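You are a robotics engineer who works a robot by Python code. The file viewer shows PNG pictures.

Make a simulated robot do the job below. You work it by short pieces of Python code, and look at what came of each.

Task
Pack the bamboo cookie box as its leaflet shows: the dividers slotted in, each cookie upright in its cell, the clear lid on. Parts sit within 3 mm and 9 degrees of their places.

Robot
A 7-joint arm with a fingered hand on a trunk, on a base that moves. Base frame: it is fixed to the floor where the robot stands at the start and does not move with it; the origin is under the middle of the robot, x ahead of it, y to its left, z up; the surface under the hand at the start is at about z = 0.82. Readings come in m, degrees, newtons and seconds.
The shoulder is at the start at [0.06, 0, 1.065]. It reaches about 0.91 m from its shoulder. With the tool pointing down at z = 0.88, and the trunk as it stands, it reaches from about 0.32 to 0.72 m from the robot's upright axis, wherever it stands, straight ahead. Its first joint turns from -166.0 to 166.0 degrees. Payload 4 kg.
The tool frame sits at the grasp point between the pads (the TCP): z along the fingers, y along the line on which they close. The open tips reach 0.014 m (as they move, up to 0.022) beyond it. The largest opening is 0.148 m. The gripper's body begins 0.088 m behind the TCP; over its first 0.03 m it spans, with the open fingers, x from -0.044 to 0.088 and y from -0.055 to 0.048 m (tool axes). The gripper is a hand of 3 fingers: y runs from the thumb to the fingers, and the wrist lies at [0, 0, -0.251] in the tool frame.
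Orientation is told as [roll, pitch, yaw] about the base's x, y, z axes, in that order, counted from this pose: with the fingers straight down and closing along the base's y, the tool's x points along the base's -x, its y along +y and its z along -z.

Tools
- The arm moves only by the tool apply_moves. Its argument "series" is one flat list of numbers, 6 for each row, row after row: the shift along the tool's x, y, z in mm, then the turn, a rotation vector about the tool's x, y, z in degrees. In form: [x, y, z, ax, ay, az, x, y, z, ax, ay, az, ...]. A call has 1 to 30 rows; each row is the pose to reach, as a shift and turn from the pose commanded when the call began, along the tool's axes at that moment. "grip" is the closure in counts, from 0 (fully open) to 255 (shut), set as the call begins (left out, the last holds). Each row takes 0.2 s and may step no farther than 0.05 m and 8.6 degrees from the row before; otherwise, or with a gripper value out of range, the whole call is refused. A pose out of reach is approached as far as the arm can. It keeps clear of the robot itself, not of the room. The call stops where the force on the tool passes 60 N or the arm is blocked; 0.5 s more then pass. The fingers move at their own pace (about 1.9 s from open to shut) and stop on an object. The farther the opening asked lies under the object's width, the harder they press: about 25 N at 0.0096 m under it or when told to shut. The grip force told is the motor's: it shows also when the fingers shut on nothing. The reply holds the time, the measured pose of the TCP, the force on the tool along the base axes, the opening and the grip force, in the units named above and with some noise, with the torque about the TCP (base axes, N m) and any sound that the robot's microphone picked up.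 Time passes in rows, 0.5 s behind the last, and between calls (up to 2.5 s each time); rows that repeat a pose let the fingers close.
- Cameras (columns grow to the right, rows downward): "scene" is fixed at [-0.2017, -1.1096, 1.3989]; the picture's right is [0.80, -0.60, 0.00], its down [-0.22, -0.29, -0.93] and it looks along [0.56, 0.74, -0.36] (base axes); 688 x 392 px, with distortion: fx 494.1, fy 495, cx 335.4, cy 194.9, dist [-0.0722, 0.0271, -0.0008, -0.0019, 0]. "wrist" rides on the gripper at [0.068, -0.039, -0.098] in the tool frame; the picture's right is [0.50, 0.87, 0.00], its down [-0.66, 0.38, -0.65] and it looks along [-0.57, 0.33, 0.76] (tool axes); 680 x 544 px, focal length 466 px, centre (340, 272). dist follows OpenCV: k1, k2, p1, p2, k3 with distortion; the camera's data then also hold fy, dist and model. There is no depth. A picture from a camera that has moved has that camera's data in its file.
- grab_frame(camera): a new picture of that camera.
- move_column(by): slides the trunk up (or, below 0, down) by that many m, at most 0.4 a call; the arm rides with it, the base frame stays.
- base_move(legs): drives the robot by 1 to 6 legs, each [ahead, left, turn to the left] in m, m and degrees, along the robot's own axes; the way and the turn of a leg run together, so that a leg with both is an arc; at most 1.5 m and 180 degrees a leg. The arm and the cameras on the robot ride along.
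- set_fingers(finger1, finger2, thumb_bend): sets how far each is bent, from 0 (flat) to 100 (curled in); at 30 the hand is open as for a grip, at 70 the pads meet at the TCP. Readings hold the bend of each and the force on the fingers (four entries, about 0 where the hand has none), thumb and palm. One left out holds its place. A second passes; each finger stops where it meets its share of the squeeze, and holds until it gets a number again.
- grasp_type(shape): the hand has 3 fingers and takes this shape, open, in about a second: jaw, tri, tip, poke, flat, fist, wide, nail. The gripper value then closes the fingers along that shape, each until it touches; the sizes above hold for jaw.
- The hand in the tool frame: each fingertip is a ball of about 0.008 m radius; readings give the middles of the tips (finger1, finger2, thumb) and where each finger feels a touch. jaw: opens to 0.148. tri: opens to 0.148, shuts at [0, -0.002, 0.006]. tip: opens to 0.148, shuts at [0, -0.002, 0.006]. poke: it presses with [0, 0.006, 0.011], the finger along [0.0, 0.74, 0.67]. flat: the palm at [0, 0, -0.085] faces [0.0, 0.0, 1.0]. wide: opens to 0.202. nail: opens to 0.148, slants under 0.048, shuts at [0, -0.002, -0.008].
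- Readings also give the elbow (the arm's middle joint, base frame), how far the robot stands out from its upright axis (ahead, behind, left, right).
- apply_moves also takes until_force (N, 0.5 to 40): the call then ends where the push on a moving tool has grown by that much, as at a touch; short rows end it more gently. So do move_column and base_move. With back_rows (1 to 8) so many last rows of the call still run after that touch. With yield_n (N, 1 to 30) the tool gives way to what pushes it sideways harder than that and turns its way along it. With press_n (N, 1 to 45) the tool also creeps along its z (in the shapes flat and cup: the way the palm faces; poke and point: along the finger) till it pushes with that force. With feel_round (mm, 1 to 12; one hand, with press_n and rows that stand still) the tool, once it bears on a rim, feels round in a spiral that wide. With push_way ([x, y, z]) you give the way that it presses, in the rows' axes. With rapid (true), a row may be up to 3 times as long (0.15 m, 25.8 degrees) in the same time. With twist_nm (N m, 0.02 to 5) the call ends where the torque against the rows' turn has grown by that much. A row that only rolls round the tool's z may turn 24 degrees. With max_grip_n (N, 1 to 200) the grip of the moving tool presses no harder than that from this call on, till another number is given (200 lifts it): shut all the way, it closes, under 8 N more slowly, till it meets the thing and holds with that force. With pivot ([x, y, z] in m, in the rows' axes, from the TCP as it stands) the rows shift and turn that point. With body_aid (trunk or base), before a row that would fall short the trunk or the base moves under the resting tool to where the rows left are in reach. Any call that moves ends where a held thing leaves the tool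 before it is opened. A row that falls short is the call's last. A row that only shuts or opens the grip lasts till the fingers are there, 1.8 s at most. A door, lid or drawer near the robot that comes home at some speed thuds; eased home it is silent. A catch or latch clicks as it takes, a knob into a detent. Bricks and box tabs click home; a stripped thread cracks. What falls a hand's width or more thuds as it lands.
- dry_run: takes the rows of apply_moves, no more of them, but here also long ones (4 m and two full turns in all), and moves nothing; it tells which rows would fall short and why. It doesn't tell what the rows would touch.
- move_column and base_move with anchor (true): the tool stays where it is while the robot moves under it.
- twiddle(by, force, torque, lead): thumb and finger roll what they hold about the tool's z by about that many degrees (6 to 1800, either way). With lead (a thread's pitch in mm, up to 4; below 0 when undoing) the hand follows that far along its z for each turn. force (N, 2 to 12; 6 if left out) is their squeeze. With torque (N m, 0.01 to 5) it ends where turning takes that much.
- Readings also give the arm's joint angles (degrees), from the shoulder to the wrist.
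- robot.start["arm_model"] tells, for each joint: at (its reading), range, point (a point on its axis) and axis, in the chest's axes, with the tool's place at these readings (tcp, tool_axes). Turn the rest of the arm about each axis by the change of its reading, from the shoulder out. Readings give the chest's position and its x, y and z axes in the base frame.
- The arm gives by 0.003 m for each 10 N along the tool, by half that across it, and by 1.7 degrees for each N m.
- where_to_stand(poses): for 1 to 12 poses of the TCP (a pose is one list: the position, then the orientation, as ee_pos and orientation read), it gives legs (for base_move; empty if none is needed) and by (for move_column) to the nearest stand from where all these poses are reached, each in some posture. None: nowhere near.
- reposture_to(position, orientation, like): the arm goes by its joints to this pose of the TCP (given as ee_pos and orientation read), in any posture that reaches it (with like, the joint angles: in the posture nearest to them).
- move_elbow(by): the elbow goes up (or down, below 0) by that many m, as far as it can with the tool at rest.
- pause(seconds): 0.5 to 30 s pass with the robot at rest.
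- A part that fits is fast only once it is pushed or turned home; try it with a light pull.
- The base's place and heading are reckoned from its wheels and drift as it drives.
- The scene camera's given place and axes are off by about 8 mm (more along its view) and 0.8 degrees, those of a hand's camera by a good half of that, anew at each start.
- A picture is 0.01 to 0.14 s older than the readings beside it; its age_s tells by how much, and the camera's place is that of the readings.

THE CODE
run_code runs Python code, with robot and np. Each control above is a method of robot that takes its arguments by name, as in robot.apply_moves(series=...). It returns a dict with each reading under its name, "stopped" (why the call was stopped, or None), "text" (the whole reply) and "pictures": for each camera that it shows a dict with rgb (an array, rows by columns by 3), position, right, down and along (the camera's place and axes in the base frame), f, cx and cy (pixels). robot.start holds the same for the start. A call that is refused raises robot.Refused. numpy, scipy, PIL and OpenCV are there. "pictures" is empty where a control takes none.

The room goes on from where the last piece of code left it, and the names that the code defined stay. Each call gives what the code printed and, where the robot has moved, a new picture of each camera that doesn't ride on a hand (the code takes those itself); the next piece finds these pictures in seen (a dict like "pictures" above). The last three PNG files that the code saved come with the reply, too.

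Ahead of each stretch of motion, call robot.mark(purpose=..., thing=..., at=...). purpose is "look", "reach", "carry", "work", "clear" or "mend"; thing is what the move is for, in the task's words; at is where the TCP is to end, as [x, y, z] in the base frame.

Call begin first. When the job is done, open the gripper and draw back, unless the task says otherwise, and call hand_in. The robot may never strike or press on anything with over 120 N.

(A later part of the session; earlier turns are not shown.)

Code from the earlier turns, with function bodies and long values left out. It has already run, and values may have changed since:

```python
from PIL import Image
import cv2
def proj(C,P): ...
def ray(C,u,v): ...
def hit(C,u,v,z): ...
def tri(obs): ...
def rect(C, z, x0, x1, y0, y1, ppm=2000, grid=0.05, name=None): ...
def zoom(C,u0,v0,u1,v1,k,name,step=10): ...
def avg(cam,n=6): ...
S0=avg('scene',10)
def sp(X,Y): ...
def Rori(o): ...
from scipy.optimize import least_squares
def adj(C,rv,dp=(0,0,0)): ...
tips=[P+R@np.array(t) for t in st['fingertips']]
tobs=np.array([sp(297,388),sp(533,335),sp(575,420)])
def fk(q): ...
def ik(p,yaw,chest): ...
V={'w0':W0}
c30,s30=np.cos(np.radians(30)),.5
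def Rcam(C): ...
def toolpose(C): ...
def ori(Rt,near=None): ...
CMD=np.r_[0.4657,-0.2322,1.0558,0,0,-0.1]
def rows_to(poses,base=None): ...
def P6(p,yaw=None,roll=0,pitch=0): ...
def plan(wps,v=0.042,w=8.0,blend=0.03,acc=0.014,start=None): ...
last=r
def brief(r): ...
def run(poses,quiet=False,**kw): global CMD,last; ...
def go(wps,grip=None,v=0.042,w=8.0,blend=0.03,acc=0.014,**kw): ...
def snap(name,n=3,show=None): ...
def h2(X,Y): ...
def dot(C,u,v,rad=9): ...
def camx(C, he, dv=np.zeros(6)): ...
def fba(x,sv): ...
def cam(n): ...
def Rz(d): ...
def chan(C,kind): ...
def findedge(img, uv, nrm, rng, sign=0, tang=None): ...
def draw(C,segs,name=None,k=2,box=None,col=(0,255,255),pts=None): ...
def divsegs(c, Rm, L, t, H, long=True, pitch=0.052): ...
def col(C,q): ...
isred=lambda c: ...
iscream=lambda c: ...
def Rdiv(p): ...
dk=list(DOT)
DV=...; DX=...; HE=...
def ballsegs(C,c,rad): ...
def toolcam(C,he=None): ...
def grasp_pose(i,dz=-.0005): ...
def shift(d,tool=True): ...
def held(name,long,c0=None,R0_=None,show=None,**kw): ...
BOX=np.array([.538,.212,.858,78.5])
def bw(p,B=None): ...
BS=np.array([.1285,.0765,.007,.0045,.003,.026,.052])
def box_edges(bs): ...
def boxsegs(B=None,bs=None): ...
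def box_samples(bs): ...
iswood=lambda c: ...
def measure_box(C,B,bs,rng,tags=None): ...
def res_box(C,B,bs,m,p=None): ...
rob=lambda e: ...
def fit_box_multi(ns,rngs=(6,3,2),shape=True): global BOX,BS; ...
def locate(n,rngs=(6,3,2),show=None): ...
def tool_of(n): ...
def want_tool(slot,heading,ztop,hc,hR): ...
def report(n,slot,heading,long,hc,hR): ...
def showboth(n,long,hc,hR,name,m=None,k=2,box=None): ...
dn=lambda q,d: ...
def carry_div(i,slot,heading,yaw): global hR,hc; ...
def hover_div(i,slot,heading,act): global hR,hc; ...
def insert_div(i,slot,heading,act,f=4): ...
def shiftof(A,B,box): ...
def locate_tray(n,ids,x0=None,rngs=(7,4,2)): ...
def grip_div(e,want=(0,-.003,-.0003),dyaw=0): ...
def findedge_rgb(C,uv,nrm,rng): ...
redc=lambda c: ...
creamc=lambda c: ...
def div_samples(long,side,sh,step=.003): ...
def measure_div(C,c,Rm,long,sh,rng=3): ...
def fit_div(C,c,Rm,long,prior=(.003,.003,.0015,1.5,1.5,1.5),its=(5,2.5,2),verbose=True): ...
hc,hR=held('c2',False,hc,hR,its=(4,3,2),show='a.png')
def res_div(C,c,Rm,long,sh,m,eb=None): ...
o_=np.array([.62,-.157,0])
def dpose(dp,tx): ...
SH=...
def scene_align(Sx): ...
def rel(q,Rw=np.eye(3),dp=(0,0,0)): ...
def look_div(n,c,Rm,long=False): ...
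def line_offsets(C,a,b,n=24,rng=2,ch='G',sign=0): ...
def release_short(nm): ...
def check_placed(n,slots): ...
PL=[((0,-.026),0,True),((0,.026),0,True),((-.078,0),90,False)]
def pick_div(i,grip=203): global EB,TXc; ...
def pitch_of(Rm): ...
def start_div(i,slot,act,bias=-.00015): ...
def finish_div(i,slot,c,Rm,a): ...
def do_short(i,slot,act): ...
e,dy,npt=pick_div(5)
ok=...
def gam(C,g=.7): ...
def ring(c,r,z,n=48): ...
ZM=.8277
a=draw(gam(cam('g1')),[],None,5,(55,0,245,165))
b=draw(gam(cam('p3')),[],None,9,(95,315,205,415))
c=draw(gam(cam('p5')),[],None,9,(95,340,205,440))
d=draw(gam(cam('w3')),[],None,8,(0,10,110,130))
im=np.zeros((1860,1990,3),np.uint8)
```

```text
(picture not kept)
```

```python
def px(X,Y,ox,oy,k,u0,v0): return (u0+(X-ox+.5)/k-.5,v0+(Y-oy+.5)/k-.5)
D_={'p3':((1000,0,9,95,315),{'B':[(1150,605),(1230,545),(1350,525),(1480,550),(1600,615),(1690,720)],'A':[(1135,435),(1230,385),(1370,368),(1520,395),(1680,465),(1790,565)],'rim':[(1125,375),(1220,285),(1400,262),(1600,288),(1760,370),(1860,540)],'base':[(1350,115),(1450,82),(1530,80),(1650,100),(1780,170),(1850,255)],'dot':(1388,755)}),
'g1':((0,0,5,55,0),{'B':[(95,370),(150,235),(320,168),(490,220),(620,340),(695,530),(640,690)],'A':[(340,25),(560,110),(720,270),(810,480)],'dot':(365,505)}),
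'p5':((0,950,9,95,340),{'B':[(160,1565),(250,1510),(370,1492),(500,1525),(640,1620)],'A':[(140,1410),(240,1362),(350,1348),(520,1385),(680,1470)],'rim':[(125,1350),(220,1268),(375,1242),(560,1272),(720,1350),(815,1470)],'base':[(340,1098),(420,1064),(500,1057),(620,1078),(740,1140),(815,1230)],'dot':(378,1705)})}
DV.setdefault('p3',np.zeros(6));DV['p5']=np.array([0,0,0,0,0,.0003])
def f(x):
    prof={'base':(x[0],0),'rim':x[1:3],'A':x[3:5],'B':x[5:7]};r=[]
    for j,(n,(tf,d)) in enumerate(D_.items()):
        Cc=cam(n);c=x[8+2*j:10+2*j];r+=list(proj(Cc,[*c,ZM+x[7]])[0]-px(*d['dot'],*tf))
        for k,(rr,h) in prof.items():
            for q in d.get(k,[]):
                r.append((np.linalg.norm(hit(Cc,*px(*q,*tf),ZM+h)[:2]-c)-rr)/.0004)
    return np.array(r)
s=least_squares(f,np.r_[.012,.016,.013,.015,.017,.012,.023,.028,.617,-.266,.494,-.137,.68,-.288],x_scale=.001);print(s.cost,(s.x[:8]*1000).round(1),s.x[8:].round(4))
PR=s.x[:8].copy()
sg=[]
for rr,h in ((PR[0],0),PR[1:3],PR[3:5],PR[5:7],(.002,PR[7])):sg+=ring(s.x[8:10],rr,ZM+h)
draw(gam(cam('p3')),sg,'a.png',9,(95,315,205,415))
```

```text
13.899801334892286 [13.4 16.8 13.9 15.5 19.3 11.8 24.5 27.9] [ 0.6177 -0.267   0.4942 -0.1366  0.6816 -0.29  ]
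at 108 s; pictures: a.png
```

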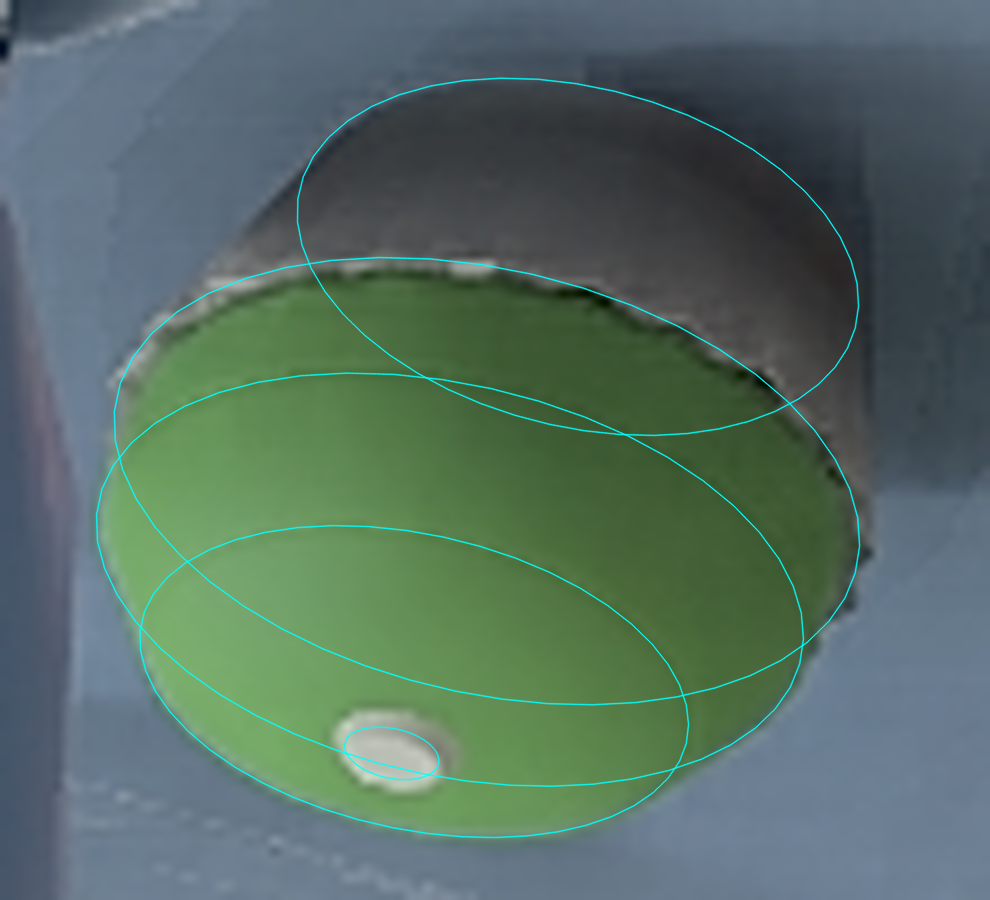

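```python
C0,C1,C2,C3,Cb=cam('w0'),cam('w1'),cam('w2'),cam('w3'),cam('b1')
print('rail end top inner',tri([(C0,*h2(662,750)),(C1,*h2(786,754))]),'outer',tri([(C0,*h2(679,757)),(C1,*h2(799,761))]))
rect(C0,ZM,.33,.78,-.12,.05,3500,name=None)
a=rect(C0,ZM,.34,.77,-.10,.03,3600,.01*5);b=rect(C0,.8485,.34,.77,-.10,.03,3600);c=rect(C1,.8485,.34,.77,-.10,.03,3600)
Image.fromarray(np.hstack([a,b,c])).save('a.png')
Sn=avg('scene',20);zoom(Sn,255,175,525,330,6,'b.png')
```

```text
rail end top inner (array([ 0.72914682, -0.01142925,  0.84348979]), [array([ 0. , -0.2]), array([-0. ,  0.2])]) outer (array([0.73892871, 0.00485506, 0.83583698]), [array([ 0. , -0.1]), array([-0. ,  0.1])])
at 108 s; pictures: a.png, b.png
```

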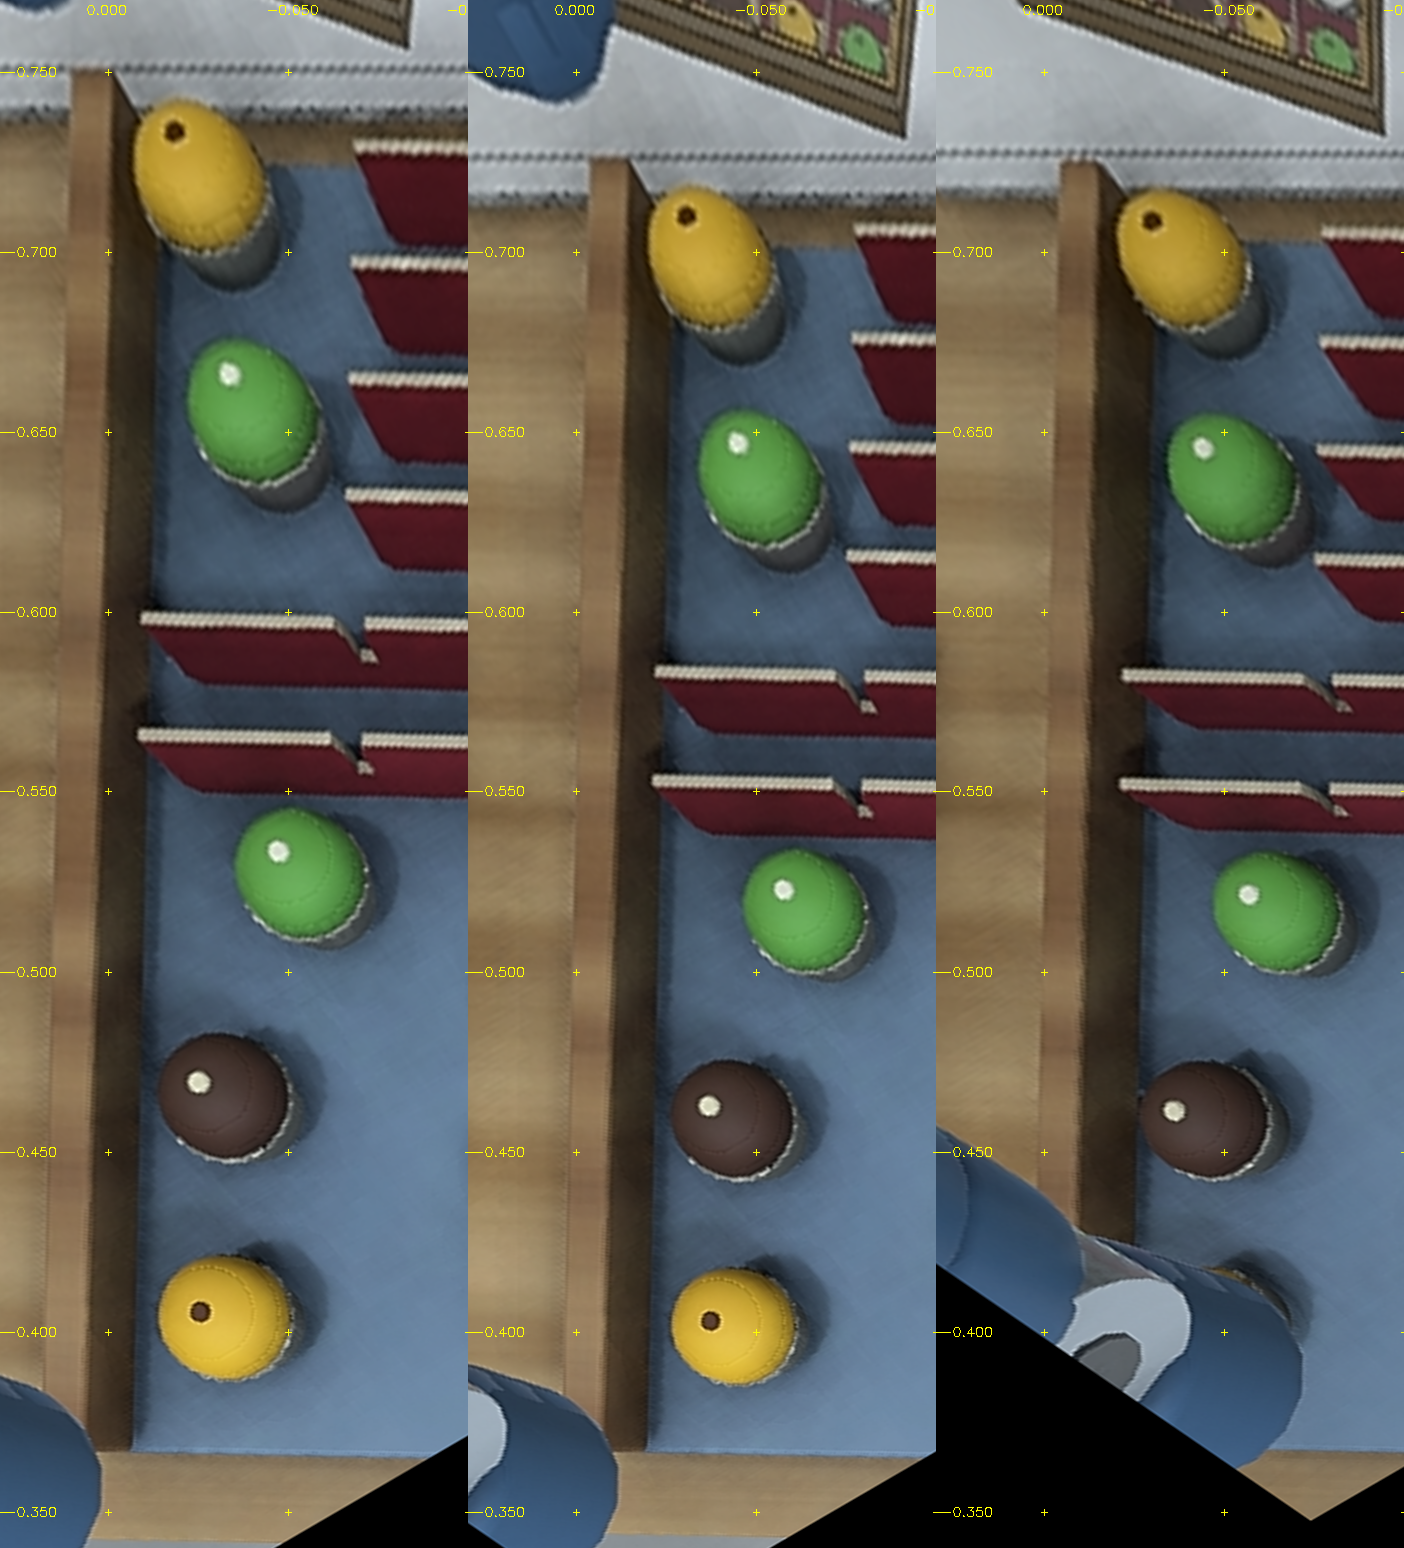

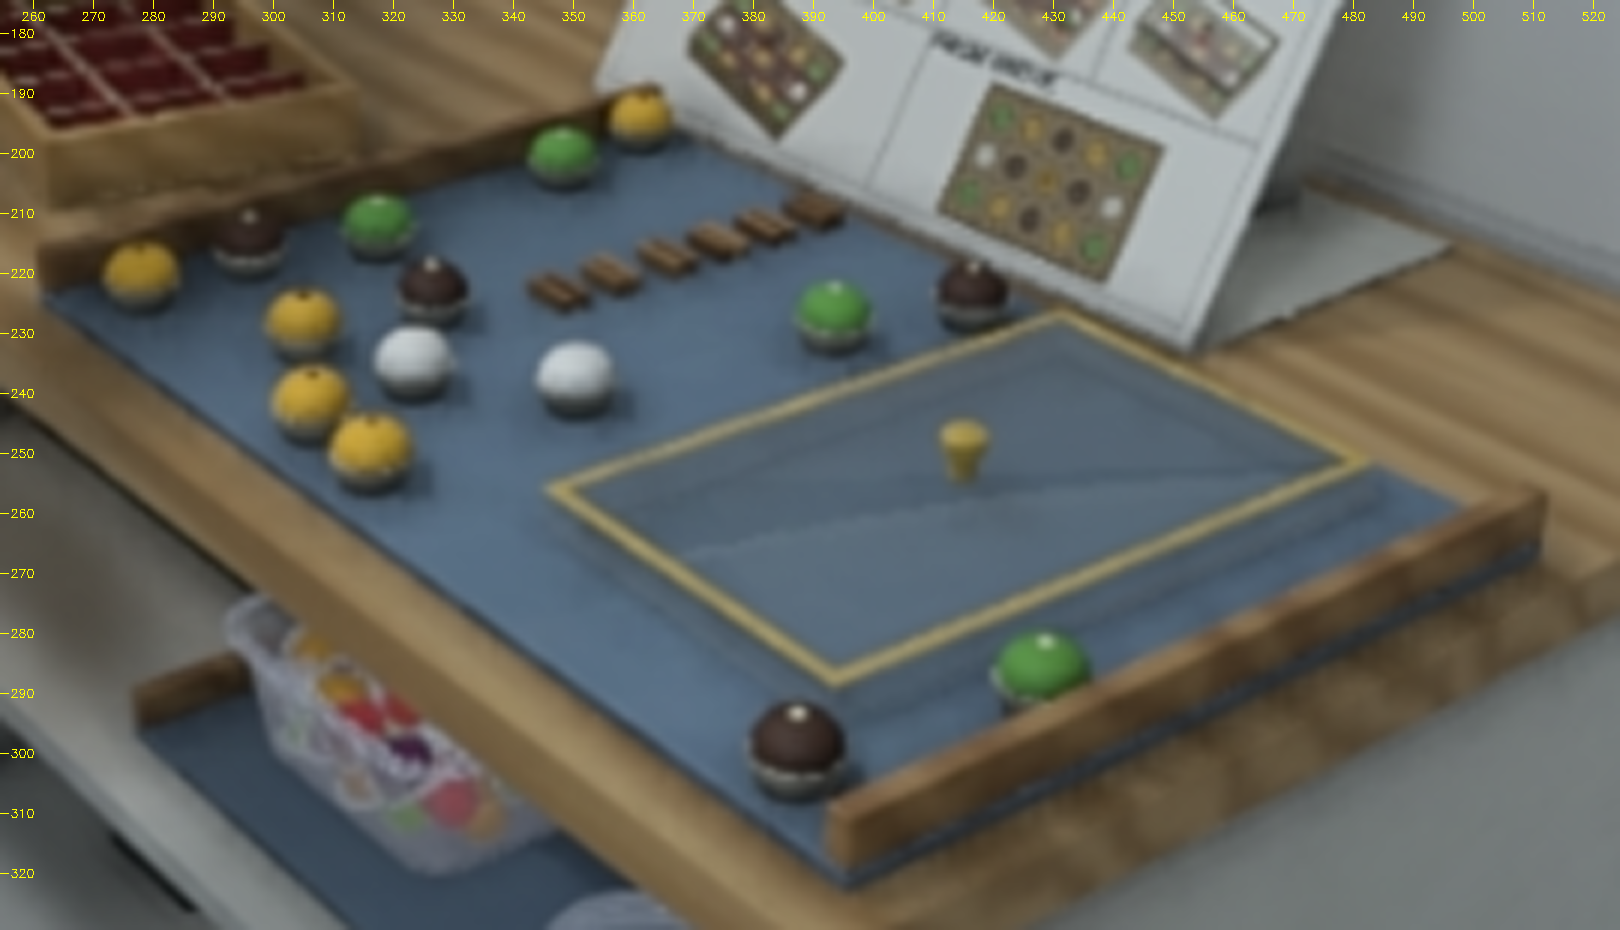

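```python
TXc=np.array([.0031,-.0009,-.34])
def trayT(p): return (Rz(TXc[2])@(np.r_[p[:2],0]-o_)+o_+[TXc[0],TXc[1],0])[:2]
ZD=ZM+.0277
CK={k:trayT(p) for k,p in zip(dk,DX)}
CK['y1']=trayT(hit(C0,*dot(C0,538.3,107.5),ZD))
sc=lambda X,Y:(255+(X+.5)/6-.5,175+(Y+.5)/6-.5)
SD={'y2':(303,294),'b1':(249,216),'b2':(431,263),'b3':(974,268),'g1':(380,201),'g2':(565,132),'g3':(836,287)}
def f(x):
    S_=adj(S0,x[:3],x[3:]);r=[(proj(S_,[*CK[k],ZD])[0]-sc(*v))/.3 for k,v in SD.items()]
    r+=[(proj(S_,[*trayT(np.array([.6920,-.3276])),.8475])[0]-sc(1060,309))/.6,((proj(S_,tips)-tobs)/.6).ravel(),x[:3]/np.radians(.6),x[3:]/.008];return np.concatenate(r)
s=least_squares(f,np.zeros(6),x_scale=.01);S2=adj(S0,s.x[:3],s.x[3:]);print(s.cost,s.fun[:16].round(1))
for k,v in {'y4':(313,373),'y5':(373,419),'b4':(798,713),'g4':(1046,641)}.items():CK[k]=hit(S2,*sc(*v),ZD)[:2]
PROF=[(.0160,.0139),(.0155,.0193),(.0118,.0245),(.004,.0268)]
def cookie_sil(C,c,up=np.array([0,0,1.]),n=72):
    t=np.linspace(0,2*np.pi,n,endpoint=False);a=np.cross(up,[1,0,0]);a/=np.linalg.norm(a);b=np.cross(up,a)
    L=np.concatenate([np.outer(r*np.cos(t),a)+np.outer(r*np.sin(t),b)+up*h for r,h in PROF]);uv=proj(C,c+L)
    h=cv2.convexHull(uv.astype(np.float32),returnPoints=False).ravel();q=uv[h];tg=np.roll(q,-1,0)-np.roll(q,1,0);tg/=np.linalg.norm(tg,axis=1)[:,None]
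    nn=np.stack([-tg[:,1],tg[:,0]],1);nn*=np.sign(((q.mean(0)-q)*nn).sum(1))[:,None]
    return L[h],q,nn,h//n
CLS={'y':lambda c:(c[...,0]>c[...,2]*2.3)&(c[...,1]>c[...,2]*1.8)&(c[...,0]>60),
'g':lambda c:(c[...,1]>c[...,0]*1.25)&(c[...,1]>c[...,2]*1.4),
'b':lambda c:(c[...,0]>c[...,1]*1.12)&(c[...,0]<c[...,1]*1.75)&(c[...,2]>c[...,1]*.75)&(c[...,0]<135),
'w':lambda c:(c.min(-1)>85)&(c.max(-1)<c.min(-1)*1.22)}
def fit_cookie(C,kind,c,up=np.array([0,0,1.]),zs=.0007,rngs=(14,6,3),mask=None,verbose=True):
    c=np.array(c,float);c0=c.copy()
    for rng in rngs:
        L,uv,n,ri=cookie_sil(C,c,up);t,prof=findedge_rgb(C,uv,n,rng)
        g=np.linalg.norm(prof[:,6:]-prof[:,:-6],axis=2);tt=t[3:-3];k=np.arange(3,len(t)-3)
        ci=prof[:,np.clip(k+10,0,len(t)-1)];co=prof[:,np.clip(k-10,0,len(t)-1)]
        good=CLS[kind](ci)&(~CLS[kind](co)|(kind=='y'))&(np.abs(tt)<=rng)[None];good[:,1:-1]&=(g[:,1:-1]>=g[:,2:])&(g[:,1:-1]>=g[:,:-2])
        gs=g*good;i=gs.argmax(1);q=uv+n*tt[i][:,None];ok=(gs.max(1)>14)&(q[:,0]>3)&(q[:,0]<676)&(q[:,1]>3)&(q[:,1]<540)
        if mask is not None: ok&=~mask[np.clip(q[:,1],0,543).astype(int),np.clip(q[:,0],0,679).astype(int)]
        w=np.where(ri==0,1.5,.6)[ok]
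        s=least_squares(lambda x:np.r_[rob(((proj(C,x+L[ok])-q[ok])*n[ok]).sum(1)/w),(x-c0)/[.005,.005,zs]],c,x_scale=.001);c=s.x
    e=((proj(C,c+L[ok])-q[ok])*n[ok]).sum(1);sd=np.sqrt(np.diag(np.linalg.inv(s.jac.T@s.jac)))
    if verbose:print('cookie',kind,c.round(4),'n',ok.sum(),'med',np.median(np.abs(e)).round(2),'sd',(sd*1000).round(2))
    return c,q[ok],np.median(np.abs(e)) if ok.sum()>12 else 9
def cooksegs(c,up=None):
    return ring(c,.0155,c[2]+.0193)+ring(c,.0118,c[2]+.0245)+ring(c,.002,c[2]+.0279,12)
pts=[];sg=[]
for k,g0 in(('w1',(.452,-.189)),('w2',(.495,-.243))):
    c,q,_=fit_cookie(C1,'w',[*g0,ZM]);c,q,_=fit_cookie(C0,'w',c);CK[k]=trayT(c);pts+=list(q);sg+=cooksegs(c)
for k in('y2','b2','g1'):
    c,q,_=fit_cookie(C0,k[0],[*DX[dk.index(k)][:2],ZM]);print(((c[:2]-DX[dk.index(k)][:2])*1000).round(1));pts+=list(q);sg+=cooksegs(c)
draw(C0,sg,'a.png',4,(150,0,450,250),pts=pts)
for k in sorted(CK):print(k,CK[k].round(4))
LIDC=np.array([hit(S2,*sc(*v),.8475) for v in[(543,489),(1060,309),(1372,461),(833,688)]]);print(LIDC.round(4),LIDC.mean(0).round(4))
print('right rail',hit(S2,*sc(828,808),.8485).round(4),hit(S2,*sc(1530,488),.8485).round(4),'knob',hit(S2,*sc(964,478),.8475).round(4))
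```

```text
10.434356251622884 [-1.7  1.6  0.9 -0.   0.9  0.7 -0.4 -0.5  0.  -1.3  0.7 -0.1 -1.1  0.8  0.1 -0.9]
cookie w [ 0.4467 -0.1897  0.8281] n 74 med 0.13 sd [0.15 0.21 0.64]
cookie w [ 0.4473 -0.1892  0.8284] n 74 med 0.24 sd [0.21 0.1  0.63]
cookie w [ 0.4912 -0.244   0.828 ] n 74 med 0.24 sd [0.24 0.11 0.64]
cookie w [ 0.4918 -0.2434  0.8284] n 74 med 0.22 sd [0.31 0.12 0.64]
cookie y [ 0.4288 -0.129   0.8283] n 74 med 0.22 sd [0.18 0.21 0.64]
[0.3 0.1]
cookie b [ 0.4948 -0.1363  0.8278] n 74 med 0.01 sd [0.31 0.2  0.65]
[0.9 0.5]
cookie g [ 0.5191 -0.0612  0.8276] n 76 med 0.25 sd [0.37 0.37 0.67]
[0.5 0.5]
b1 [ 0.4639 -0.0414]
b2 [ 0.4971 -0.137 ]
b3 [ 0.6813 -0.2886]
b4 [ 0.3762 -0.5018]
g1 [ 0.5223 -0.062 ]
g2 [ 0.643  -0.0508]
g3 [ 0.6179 -0.2664]
g4 [ 0.4735 -0.5223]
w1 [ 0.4502 -0.1891]
w2 [ 0.4943 -0.2436]
y1 [ 0.406 -0.041]
y2 [ 0.4317 -0.1288]
y3 [ 0.7047 -0.0372]
y4 [ 0.3942 -0.1935]
y5 [ 0.3896 -0.2422]
[[ 0.4154 -0.3177  0.8475]
 [ 0.6915 -0.3311  0.8475]
 [ 0.6819 -0.5031  0.8475]
 [ 0.4047 -0.4891  0.8475]] [ 0.5484 -0.4102  0.8475]
right rail [ 0.3536 -0.5402  0.8485] [ 0.7095 -0.5563  0.8485] knob [ 0.5477 -0.4123  0.8475]
at 108 s; pictures: a.png
```

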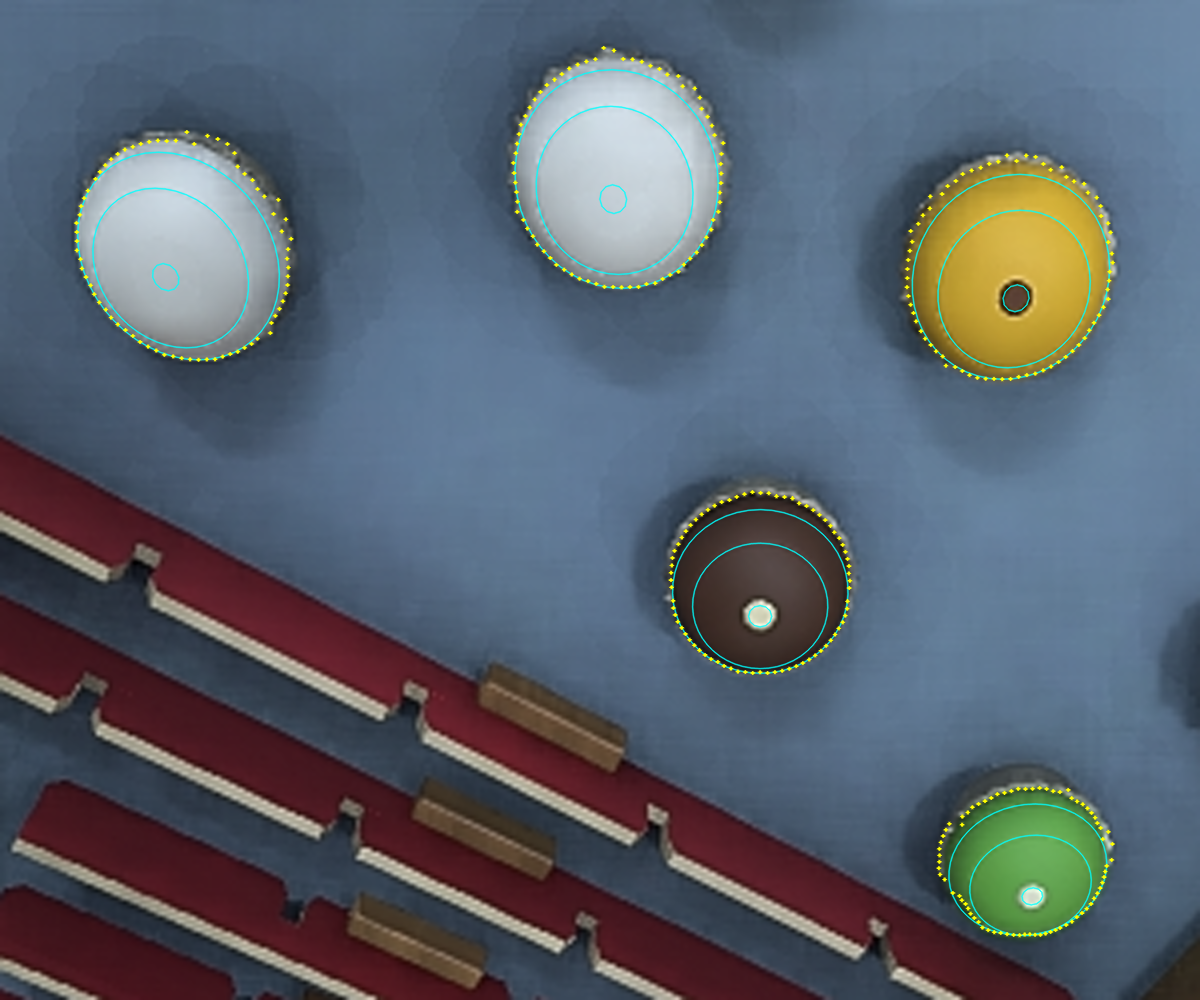

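```python
Ct=toolcam(V['w3']);er=np.array([c30,.5,0]);et=np.array([.5,-c30,0])
for nm,pts_ in(('shut',[(815,442),(1027,548)]),('.016',[(873,400),(1091,523)]),('.031',[(937,371),(1168,506)]),('.09',[(1181,287)])):
    out=[]
    for q,w in zip(pts_,(.008,.0095)):
        d=ray(Ct,*h2(*q));P_=Ct['position']+d*(w-Ct['position']@et)/(d@et);out.append((round(P_@er*1000,1),round(P_[2]*1000,1)))
    print(nm,out)
```

```text
shut [(np.float64(25.1), np.float64(-12.0)), (np.float64(41.2), np.float64(-40.7))]
.016 [(np.float64(32.5), np.float64(-9.2)), (np.float64(46.4), np.float64(-40.7))]
.031 [(np.float64(39.9), np.float64(-9.2)), (np.float64(51.9), np.float64(-41.9))]
.09 [(np.float64(63.6), np.float64(-13.5))]
at 108 s; pictures: none, as the robot has not moved
```

```python
def finger_pts(r):
    k=np.clip((r-.024)/.029,0,1);J=np.array([r+.0163-.0056*k,-.0092-.0043*k]);K=np.array([.052+(r-.024)*.65,-.042])
    ch=np.vstack([np.linspace([r,.0057],J,5),np.linspace(J,K,5)[1:],np.linspace(K,[.04,-.09],4)[1:]]);rad=np.r_[.0087,.0092,.0095,.0095,.0095,[.0095]*3,.012,[.012]*3]
    P_=[];R_=[]
    for a in(30,150,270):P_.append(np.c_[ch[:,0]*np.cos(np.radians(a)),ch[:,0]*np.sin(np.radians(a)),ch[:,1]]);R_.append(rad)
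    return np.vstack(P_),np.concatenate(R_)
def sd_box(P_,c,half,yaw):
    q=np.abs((P_-c)@Rz(yaw))-half;return np.linalg.norm(np.maximum(q,0),axis=1)+np.minimum(q.max(1),0)
def sd_cookie(P_,c,z0):
    rr=np.linalg.norm(P_[:,:2]-c,axis=1);h=P_[:,2]-z0;pl=np.array([(.0135,0),(.015,.007),(.0168,.014),(.0155,.0193),(.0137,.022),(.0118,.0245),(.007,.026),(0,.028)])
    return np.min(np.hypot(rr[:,None]-pl[:,0],h[:,None]-pl[:,1]),1)
TY=88.72+TXc[2]-90
OBST={'railL':(np.r_[trayT(np.array([.546,-.0053])),.836],[.179,.0055,.0125],TY),'railR':(np.array([.5315,-.5535,.836]),[.179,.0055,.0125],-2.0),
'lid':(np.array([.5484,-.4102,.838]),[.14,.088,.010],-2.5)}
def clear_pick(k,yaw,r,left,off=(0,0),z=ZM+.0205+.0057):
    P_,R_=finger_pts(r);P_=np.r_[CK[k]+off,z]+P_@Rori([0,0,yaw]).T;d={}
    for n,(c,h,y) in OBST.items():d[n]=(sd_box(P_,c,np.array(h),y)-R_).min()
    for j in left:
        if j!=k:d[j]=(sd_cookie(P_,CK[j],ZM)-R_).min()
    d['leaflet']=(((.742-P_[:,0])*np.cos(.35)+(P_[:,2]-.825)*np.sin(.35))-R_).min()
    n=min(d,key=d.get);return d[n],n
ORDER=['y1','y2','y4','y5','y3','w1','w2','b1','b2','b3','b4','g1','g2','g3','g4']
for i,k in enumerate(ORDER):
    print(k,' '.join('%d:%.0f'%(y,1000*clear_pick(k,y,.0295,ORDER[i:])[0]) for y in range(-130,-9,10)))
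for o in (0,.003,.005):print(o,[(y,round(1000*clear_pick('y3',y,.0295,ORDER[4:],(0,-o))[0],1),clear_pick('y3',y,.0295,ORDER[4:],(0,-o))[1]) for y in (-132,-127,-122,-117,-112,-2)])
```

```text
y1 -130:4 -120:7 -110:2 -100:-1 -90:-3 -80:-5 -70:-5 -60:-6 -50:-5 -40:-5 -30:-3 -20:0 -10:4
y2 -130:11 -120:7 -110:4 -100:4 -90:6 -80:10 -70:15 -60:12 -50:8 -40:6 -30:6 -20:9 -10:11
y4 -130:-6 -120:-6 -110:-4 -100:0 -90:5 -80:11 -70:16 -60:10 -50:5 -40:1 -30:-1 -20:-4 -10:-6
y5 -130:22 -120:18 -110:17 -100:18 -90:21 -80:26 -70:32 -60:38 -50:42 -40:39 -30:34 -20:27 -10:22
y3 -130:-5 -120:-2 -110:-7 -100:-9 -90:-9 -80:-9 -70:-9 -60:-9 -50:-9 -40:-9 -30:-9 -20:-9 -10:-5
w1 -130:17 -120:13 -110:9 -100:8 -90:10 -80:8 -70:10 -60:14 -50:19 -40:25 -30:29 -20:23 -10:17
w2 -130:26 -120:26 -110:27 -100:29 -90:32 -80:36 -70:41 -60:40 -50:39 -40:34 -30:30 -20:28 -10:26
b1 -130:3 -120:6 -110:1 -100:-2 -90:-4 -80:-5 -70:-6 -60:-6 -50:-6 -40:-5 -30:-4 -20:-1 -10:3
b2 -130:39 -120:33 -110:26 -100:21 -90:17 -80:16 -70:17 -60:20 -50:25 -40:31 -30:37 -20:43 -10:39
b3 -130:-2 -120:-2 -110:-1 -100:0 -90:4 -80:9 -70:15 -60:11 -50:7 -40:3 -30:1 -20:-1 -10:-2
b4 -130:-8 -120:-6 -110:-4 -100:-0 -90:2 -80:6 -70:10 -60:15 -50:9 -40:4 -30:1 -20:-4 -10:-8
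g1 -130:19 -120:23 -110:17 -100:13 -90:10 -80:8 -70:6 -60:6 -50:7 -40:8 -30:11 -20:14 -10:19
g2 -130:6 -120:9 -110:5 -100:1 -90:-1 -80:-3 -70:-4 -60:-4 -50:-4 -40:-2 -30:-0 -20:2 -10:6
g3 -130:12 -120:12 -110:12 -100:14 -90:17 -80:21 -70:26 -60:29 -50:23 -40:19 -30:15 -20:13 -10:12
g4 -130:-9 -120:-9 -110:-9 -100:-9 -90:-9 -80:-9 -70:-9 -60:-9 -50:-9 -40:-9 -30:-9 -20:-9 -10:-9
0 [(-132, np.float64(-6.2), 'railL'), (-127, np.float64(-4.9), 'railL'), (-122, np.float64(-3.2), 'railL'), (-117, np.float64(-3.8), 'railL'), (-112, np.float64(-5.9), 'railL'), (-2, np.float64(-3.2), 'railL')]
0.003 [(-132, np.float64(-4.5), 'railL'), (-127, np.float64(-2.8), 'railL'), (-122, np.float64(-0.7), 'railL'), (-117, np.float64(-1.4), 'railL'), (-112, np.float64(-3.8), 'railL'), (-2, np.float64(-0.7), 'railL')]
0.005 [(-132, np.float64(-3.0), 'railL'), (-127, np.float64(-1.1), 'railL'), (-122, np.float64(1.2), 'railL'), (-117, np.float64(0.2), 'railL'), (-112, np.float64(-2.4), 'railL'), (-2, np.float64(1.2), 'railL')]
at 108 s; pictures: none, as the robot has not moved
```

```python
COL={'y':'yellow cookie','w':'white cookie','b':'brown cookie','g':'green cookie'}
def finger_mask(C,w):
    Ct=toolcam(C);P_,R_=finger_pts(w/2+.008);m=np.zeros((544,680),np.uint8)
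    for f_ in range(3):
        pp=P_[12*f_:12*f_+10];rr=R_[12*f_:12*f_+10]
        for a in np.linspace(0,9,40):
            i=min(int(a),8);p=pp[i]+(pp[i+1]-pp[i])*(a-i);d=(p-Ct['position'])@Ct['along']
            if d>.015:cv2.circle(m,tuple(np.int32(proj(Ct,p)[0])),int(C['f']*.0105/d+3),1,-1)
    return m>0
GRID=[((0,-.026),0,True),((0,.026),0,True)]+[((x,0),90,False) for x in(-.078,-.026,.026,.078)]
def locate2(n,rngs=(6,3,2),verbose=True):
    dv=np.zeros(6);p=box_samples(BS)[0];pr=np.r_[np.radians([.08,.08,.2]),.0015,.0015,.0007];mk=finger_mask(V[n],V[n]['r']['gripper_width'])
    def keep(m,extra=True):
        q=m['q'].astype(int);k=~mk[np.clip(q[:,1],0,543),np.clip(q[:,0],0,679)]&extra
        return {a:(b[k] if a!='side' else b) for a,b in m.items()}
    gp=[(bw([sl[0],sl[1],-.010]),Rz(BOX[3]+hd),lg) for sl,hd,lg in GRID]
    for rng in rngs:
        Cc=camx(V[n],HE,dv);m=keep(measure_box(Cc,BOX,BS,rng,('out','in','gb','gs','cv')));md=[]
        for c,Rm,lg in gp:
            a=measure_div(Cc,c,Rm,lg,SH,max(rng,3));md.append(keep(a,a['ty']<2))
        def f(x):
            Cc=camx(V[n],HE,x);return np.concatenate([rob(res_box(Cc,BOX,BS,m,p)/.5),x/pr]+[rob(res_div(Cc,c,Rm,lg,SH,a)/4) for (c,Rm,lg),a in zip(gp,md)])
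        dv=least_squares(f,dv,x_scale=pr).x
    DV[n]=dv
    if verbose:print('locate',n,len(m['idx']),sum(len(a['idx']) for a in md),np.degrees(dv[:3]).round(2),(dv[3:]*1000).round(2))
def gridsegs(): return sum([divsegs(bw([sl[0],sl[1],-.010]),Rz(BOX[3]+hd),SH[0 if lg else 1],SH[2],SH[3])[:2] for sl,hd,lg in GRID],[])
def counts(w): return int(round(255*(1-w/.1478)))
HG=.0205
def reach_cookie(k,yaw,off=(0,0),w=.043,h=HG,hov=.022,zt=.92):
    G=P6([*(CK[k]+off),ZM+h+.0057],yaw);robot.mark(purpose='reach',thing=COL[k[0]],at=[float(x) for x in G[:3]])
    a=CMD.copy();a[2]=max(zt,a[2]);a[:2]+=(G[:2]-a[:2])*.08;b=G.copy();b[2]=zt;b[:2]+=(a[:2]-b[:2])*.03
    run(plan([a,b,G+[0,0,hov,0,0,0]],blend=[.04,.035]),grip=counts(w),quiet=True)
    n='r_'+k;snap(n);Cc=cam(n)
    c,q,med=fit_cookie(Cc,k[0],[*CK[k],ZM],mask=finger_mask(V[n],w),zs=.001,rngs=(22,8,3));p,Rt=tool_of(n)
    print('moved by',((c[:2]-CK[k])*1000).round(1),'in tool',(Rt.T@(c-p)*1000).round(1))
    draw(Cc,cooksegs(c),'a.png',2,pts=q)
    d=np.r_[c[:2]+off-p[:2],(c[2]+ZM)/2+h+.0057-p[2]];d[2]=(d[2]-hov)/2
    return d,(med<.8 and len(q)>25)
CMD[:3]+=[0,-.0015,-.0005]
d,ok=reach_cookie('y2',-58);print(d,ok)
```

```text
r_y2 tool [ 0.4335 -0.1287  0.8737] [  0.21   0.02 -58.18] cmd [  0.4317  -0.1288   0.8759   0.       0.     -58.    ]
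cookie y [ 0.4315 -0.1297  0.8282] n 76 med 0.24 sd [0.2  0.13 0.31]
moved by [-0.2 -0.8] in tool [ 0.2 -2.4 45.5]
[-0.00197079 -0.00097822 -0.0207889 ] True
at 111 s; pictures: scene, a.png
```

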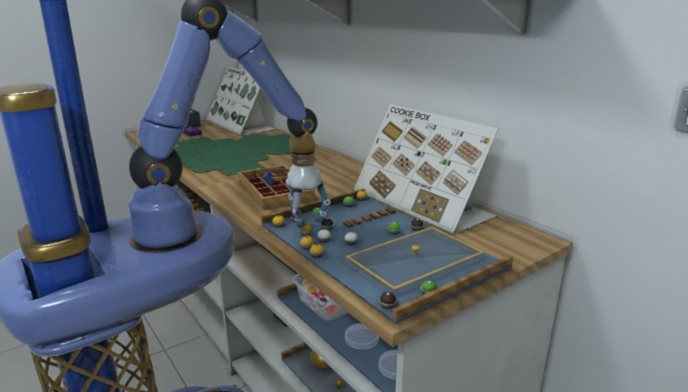

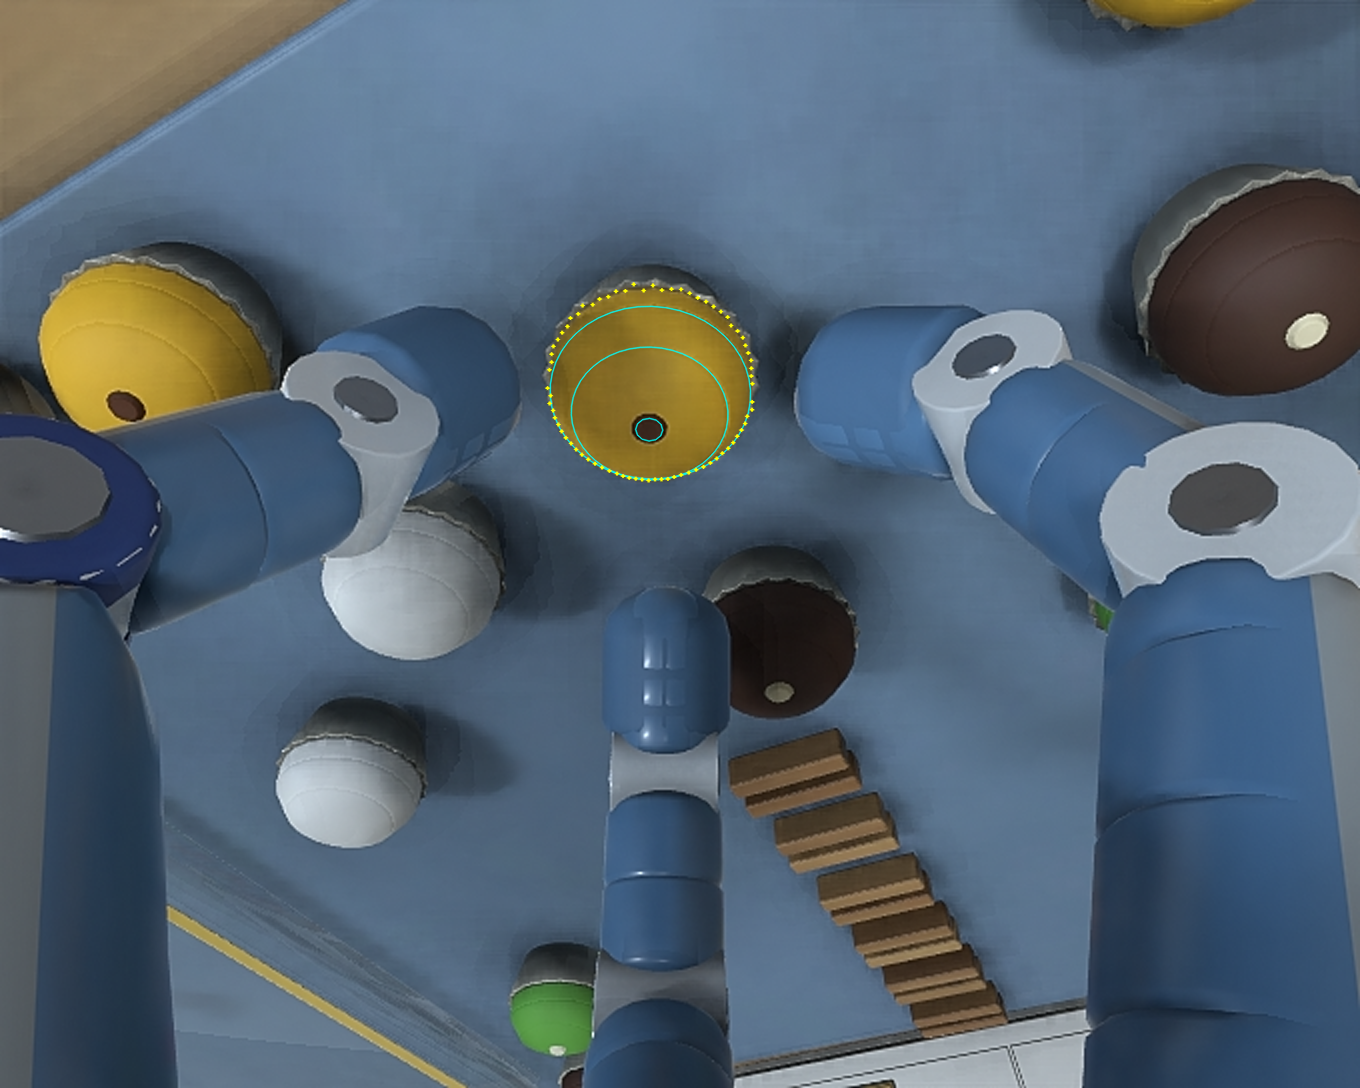

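```python
def resync(n):
    p,Rt=tool_of(n);CMD[:3]=p if n in DV else .6*p+.4*np.array(last['ee_pos'])
def grab_cookie(d,f=6):
    q=shift(d,False);q1=CMD.copy();q1[:2]=q[:2];q1[2]-=.003
    run([q1,q+[0,0,.011,0,0,0],q+[0,0,.004,0,0,0],q],quiet=True)
    run([CMD.copy()],grip=255,max_grip_n=f);print(last['fingertips'])
def held_cookie(n,k,h=HG,show=None):
    Ct=toolcam(V[n]);c,q,med=fit_cookie(Ct,k[0],[0,0,h+.0057],up=np.array([0,0,-1.]),mask=finger_mask(V[n],V[n]['r']['gripper_width']),zs=.002,rngs=(14,6,3))
    if show:draw(Ct,ring(c,.0155,c[2]-.0193)+ring(c,.0118,c[2]-.0245)+ring(c,.002,c[2]-.0279,12)+ring(c,.0134,c[2]),show,4,(180,100,500,400),pts=q)
    return c,med
resync('r_y2');d[2]=-.0195
grab_cookie(d);snap('gy2');held_cookie('gy2','y',show='a.png')
robot.mark(purpose='carry',thing='yellow cookie',at=[float(x) for x in bw([.052,.052,.005])])
go([shift([0,0,.03],False)],v=.02,acc=.008);snap('ly2');cH,_=held_cookie('ly2','y',show='b.png');print(last['fingertips'])
```

```text
t 113.4 stop None ee [0.4298, -0.1284, 0.8573] [0.2, -0.1, -58.0] F [0.7, 0.6, 2.6] M [-0.04, 0.02, -0.02] w 0.0281 ff 5.3 [2.1, 2.3, 0.0, 0.1, 2.0, 0.0] {'touch': [[0.0109, 0.0069, 0.0083], [-0.0132, 0.0076, 0.0083], [0.0002, -0.0153, 0.0075]]}
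[[0.0158, 0.0091, 0.0048], [-0.0172, 0.0099, 0.0052], [-0.0004, -0.0191, 0.0045]]
gy2 tool [ 0.4304 -0.1297  0.8556] [  0.14  -0.04 -58.13] cmd [  0.4308  -0.1294   0.8548   0.       0.     -58.    ]
cookie y [-0.0009 -0.0009  0.0281] n 35 med 0.23 sd [0.26 0.15 0.34]
t 114.6 stop stopped in row 4: the held thing left the tool; the commanded pose is now the measured one ee [0.4297, -0.1276, 0.8719] [0.3, 0.1, -58.2] F [-0.4, 0.2, 0.1] M [-0.01, -0.01, 0.0] w 0.0117 ff 0.0 [0.1, 0.1, 0.0, 0.0, 0.0, 0.1] {}
ly2 tool [ 0.4305 -0.1286  0.8718] [  0.11   0.03 -58.16] cmd [  0.4297  -0.1276   0.8719   0.       0.     -58.    ]
cookie y [-0.002  -0.0016  0.0261] n 9 med 0.33 sd [1.04 0.81 1.95]
[[0.0112, 0.0062, 0.0065], [-0.0124, 0.0067, 0.0066], [0.0003, -0.0142, 0.0062]]
at 115 s; pictures: scene, a.png, b.png
```

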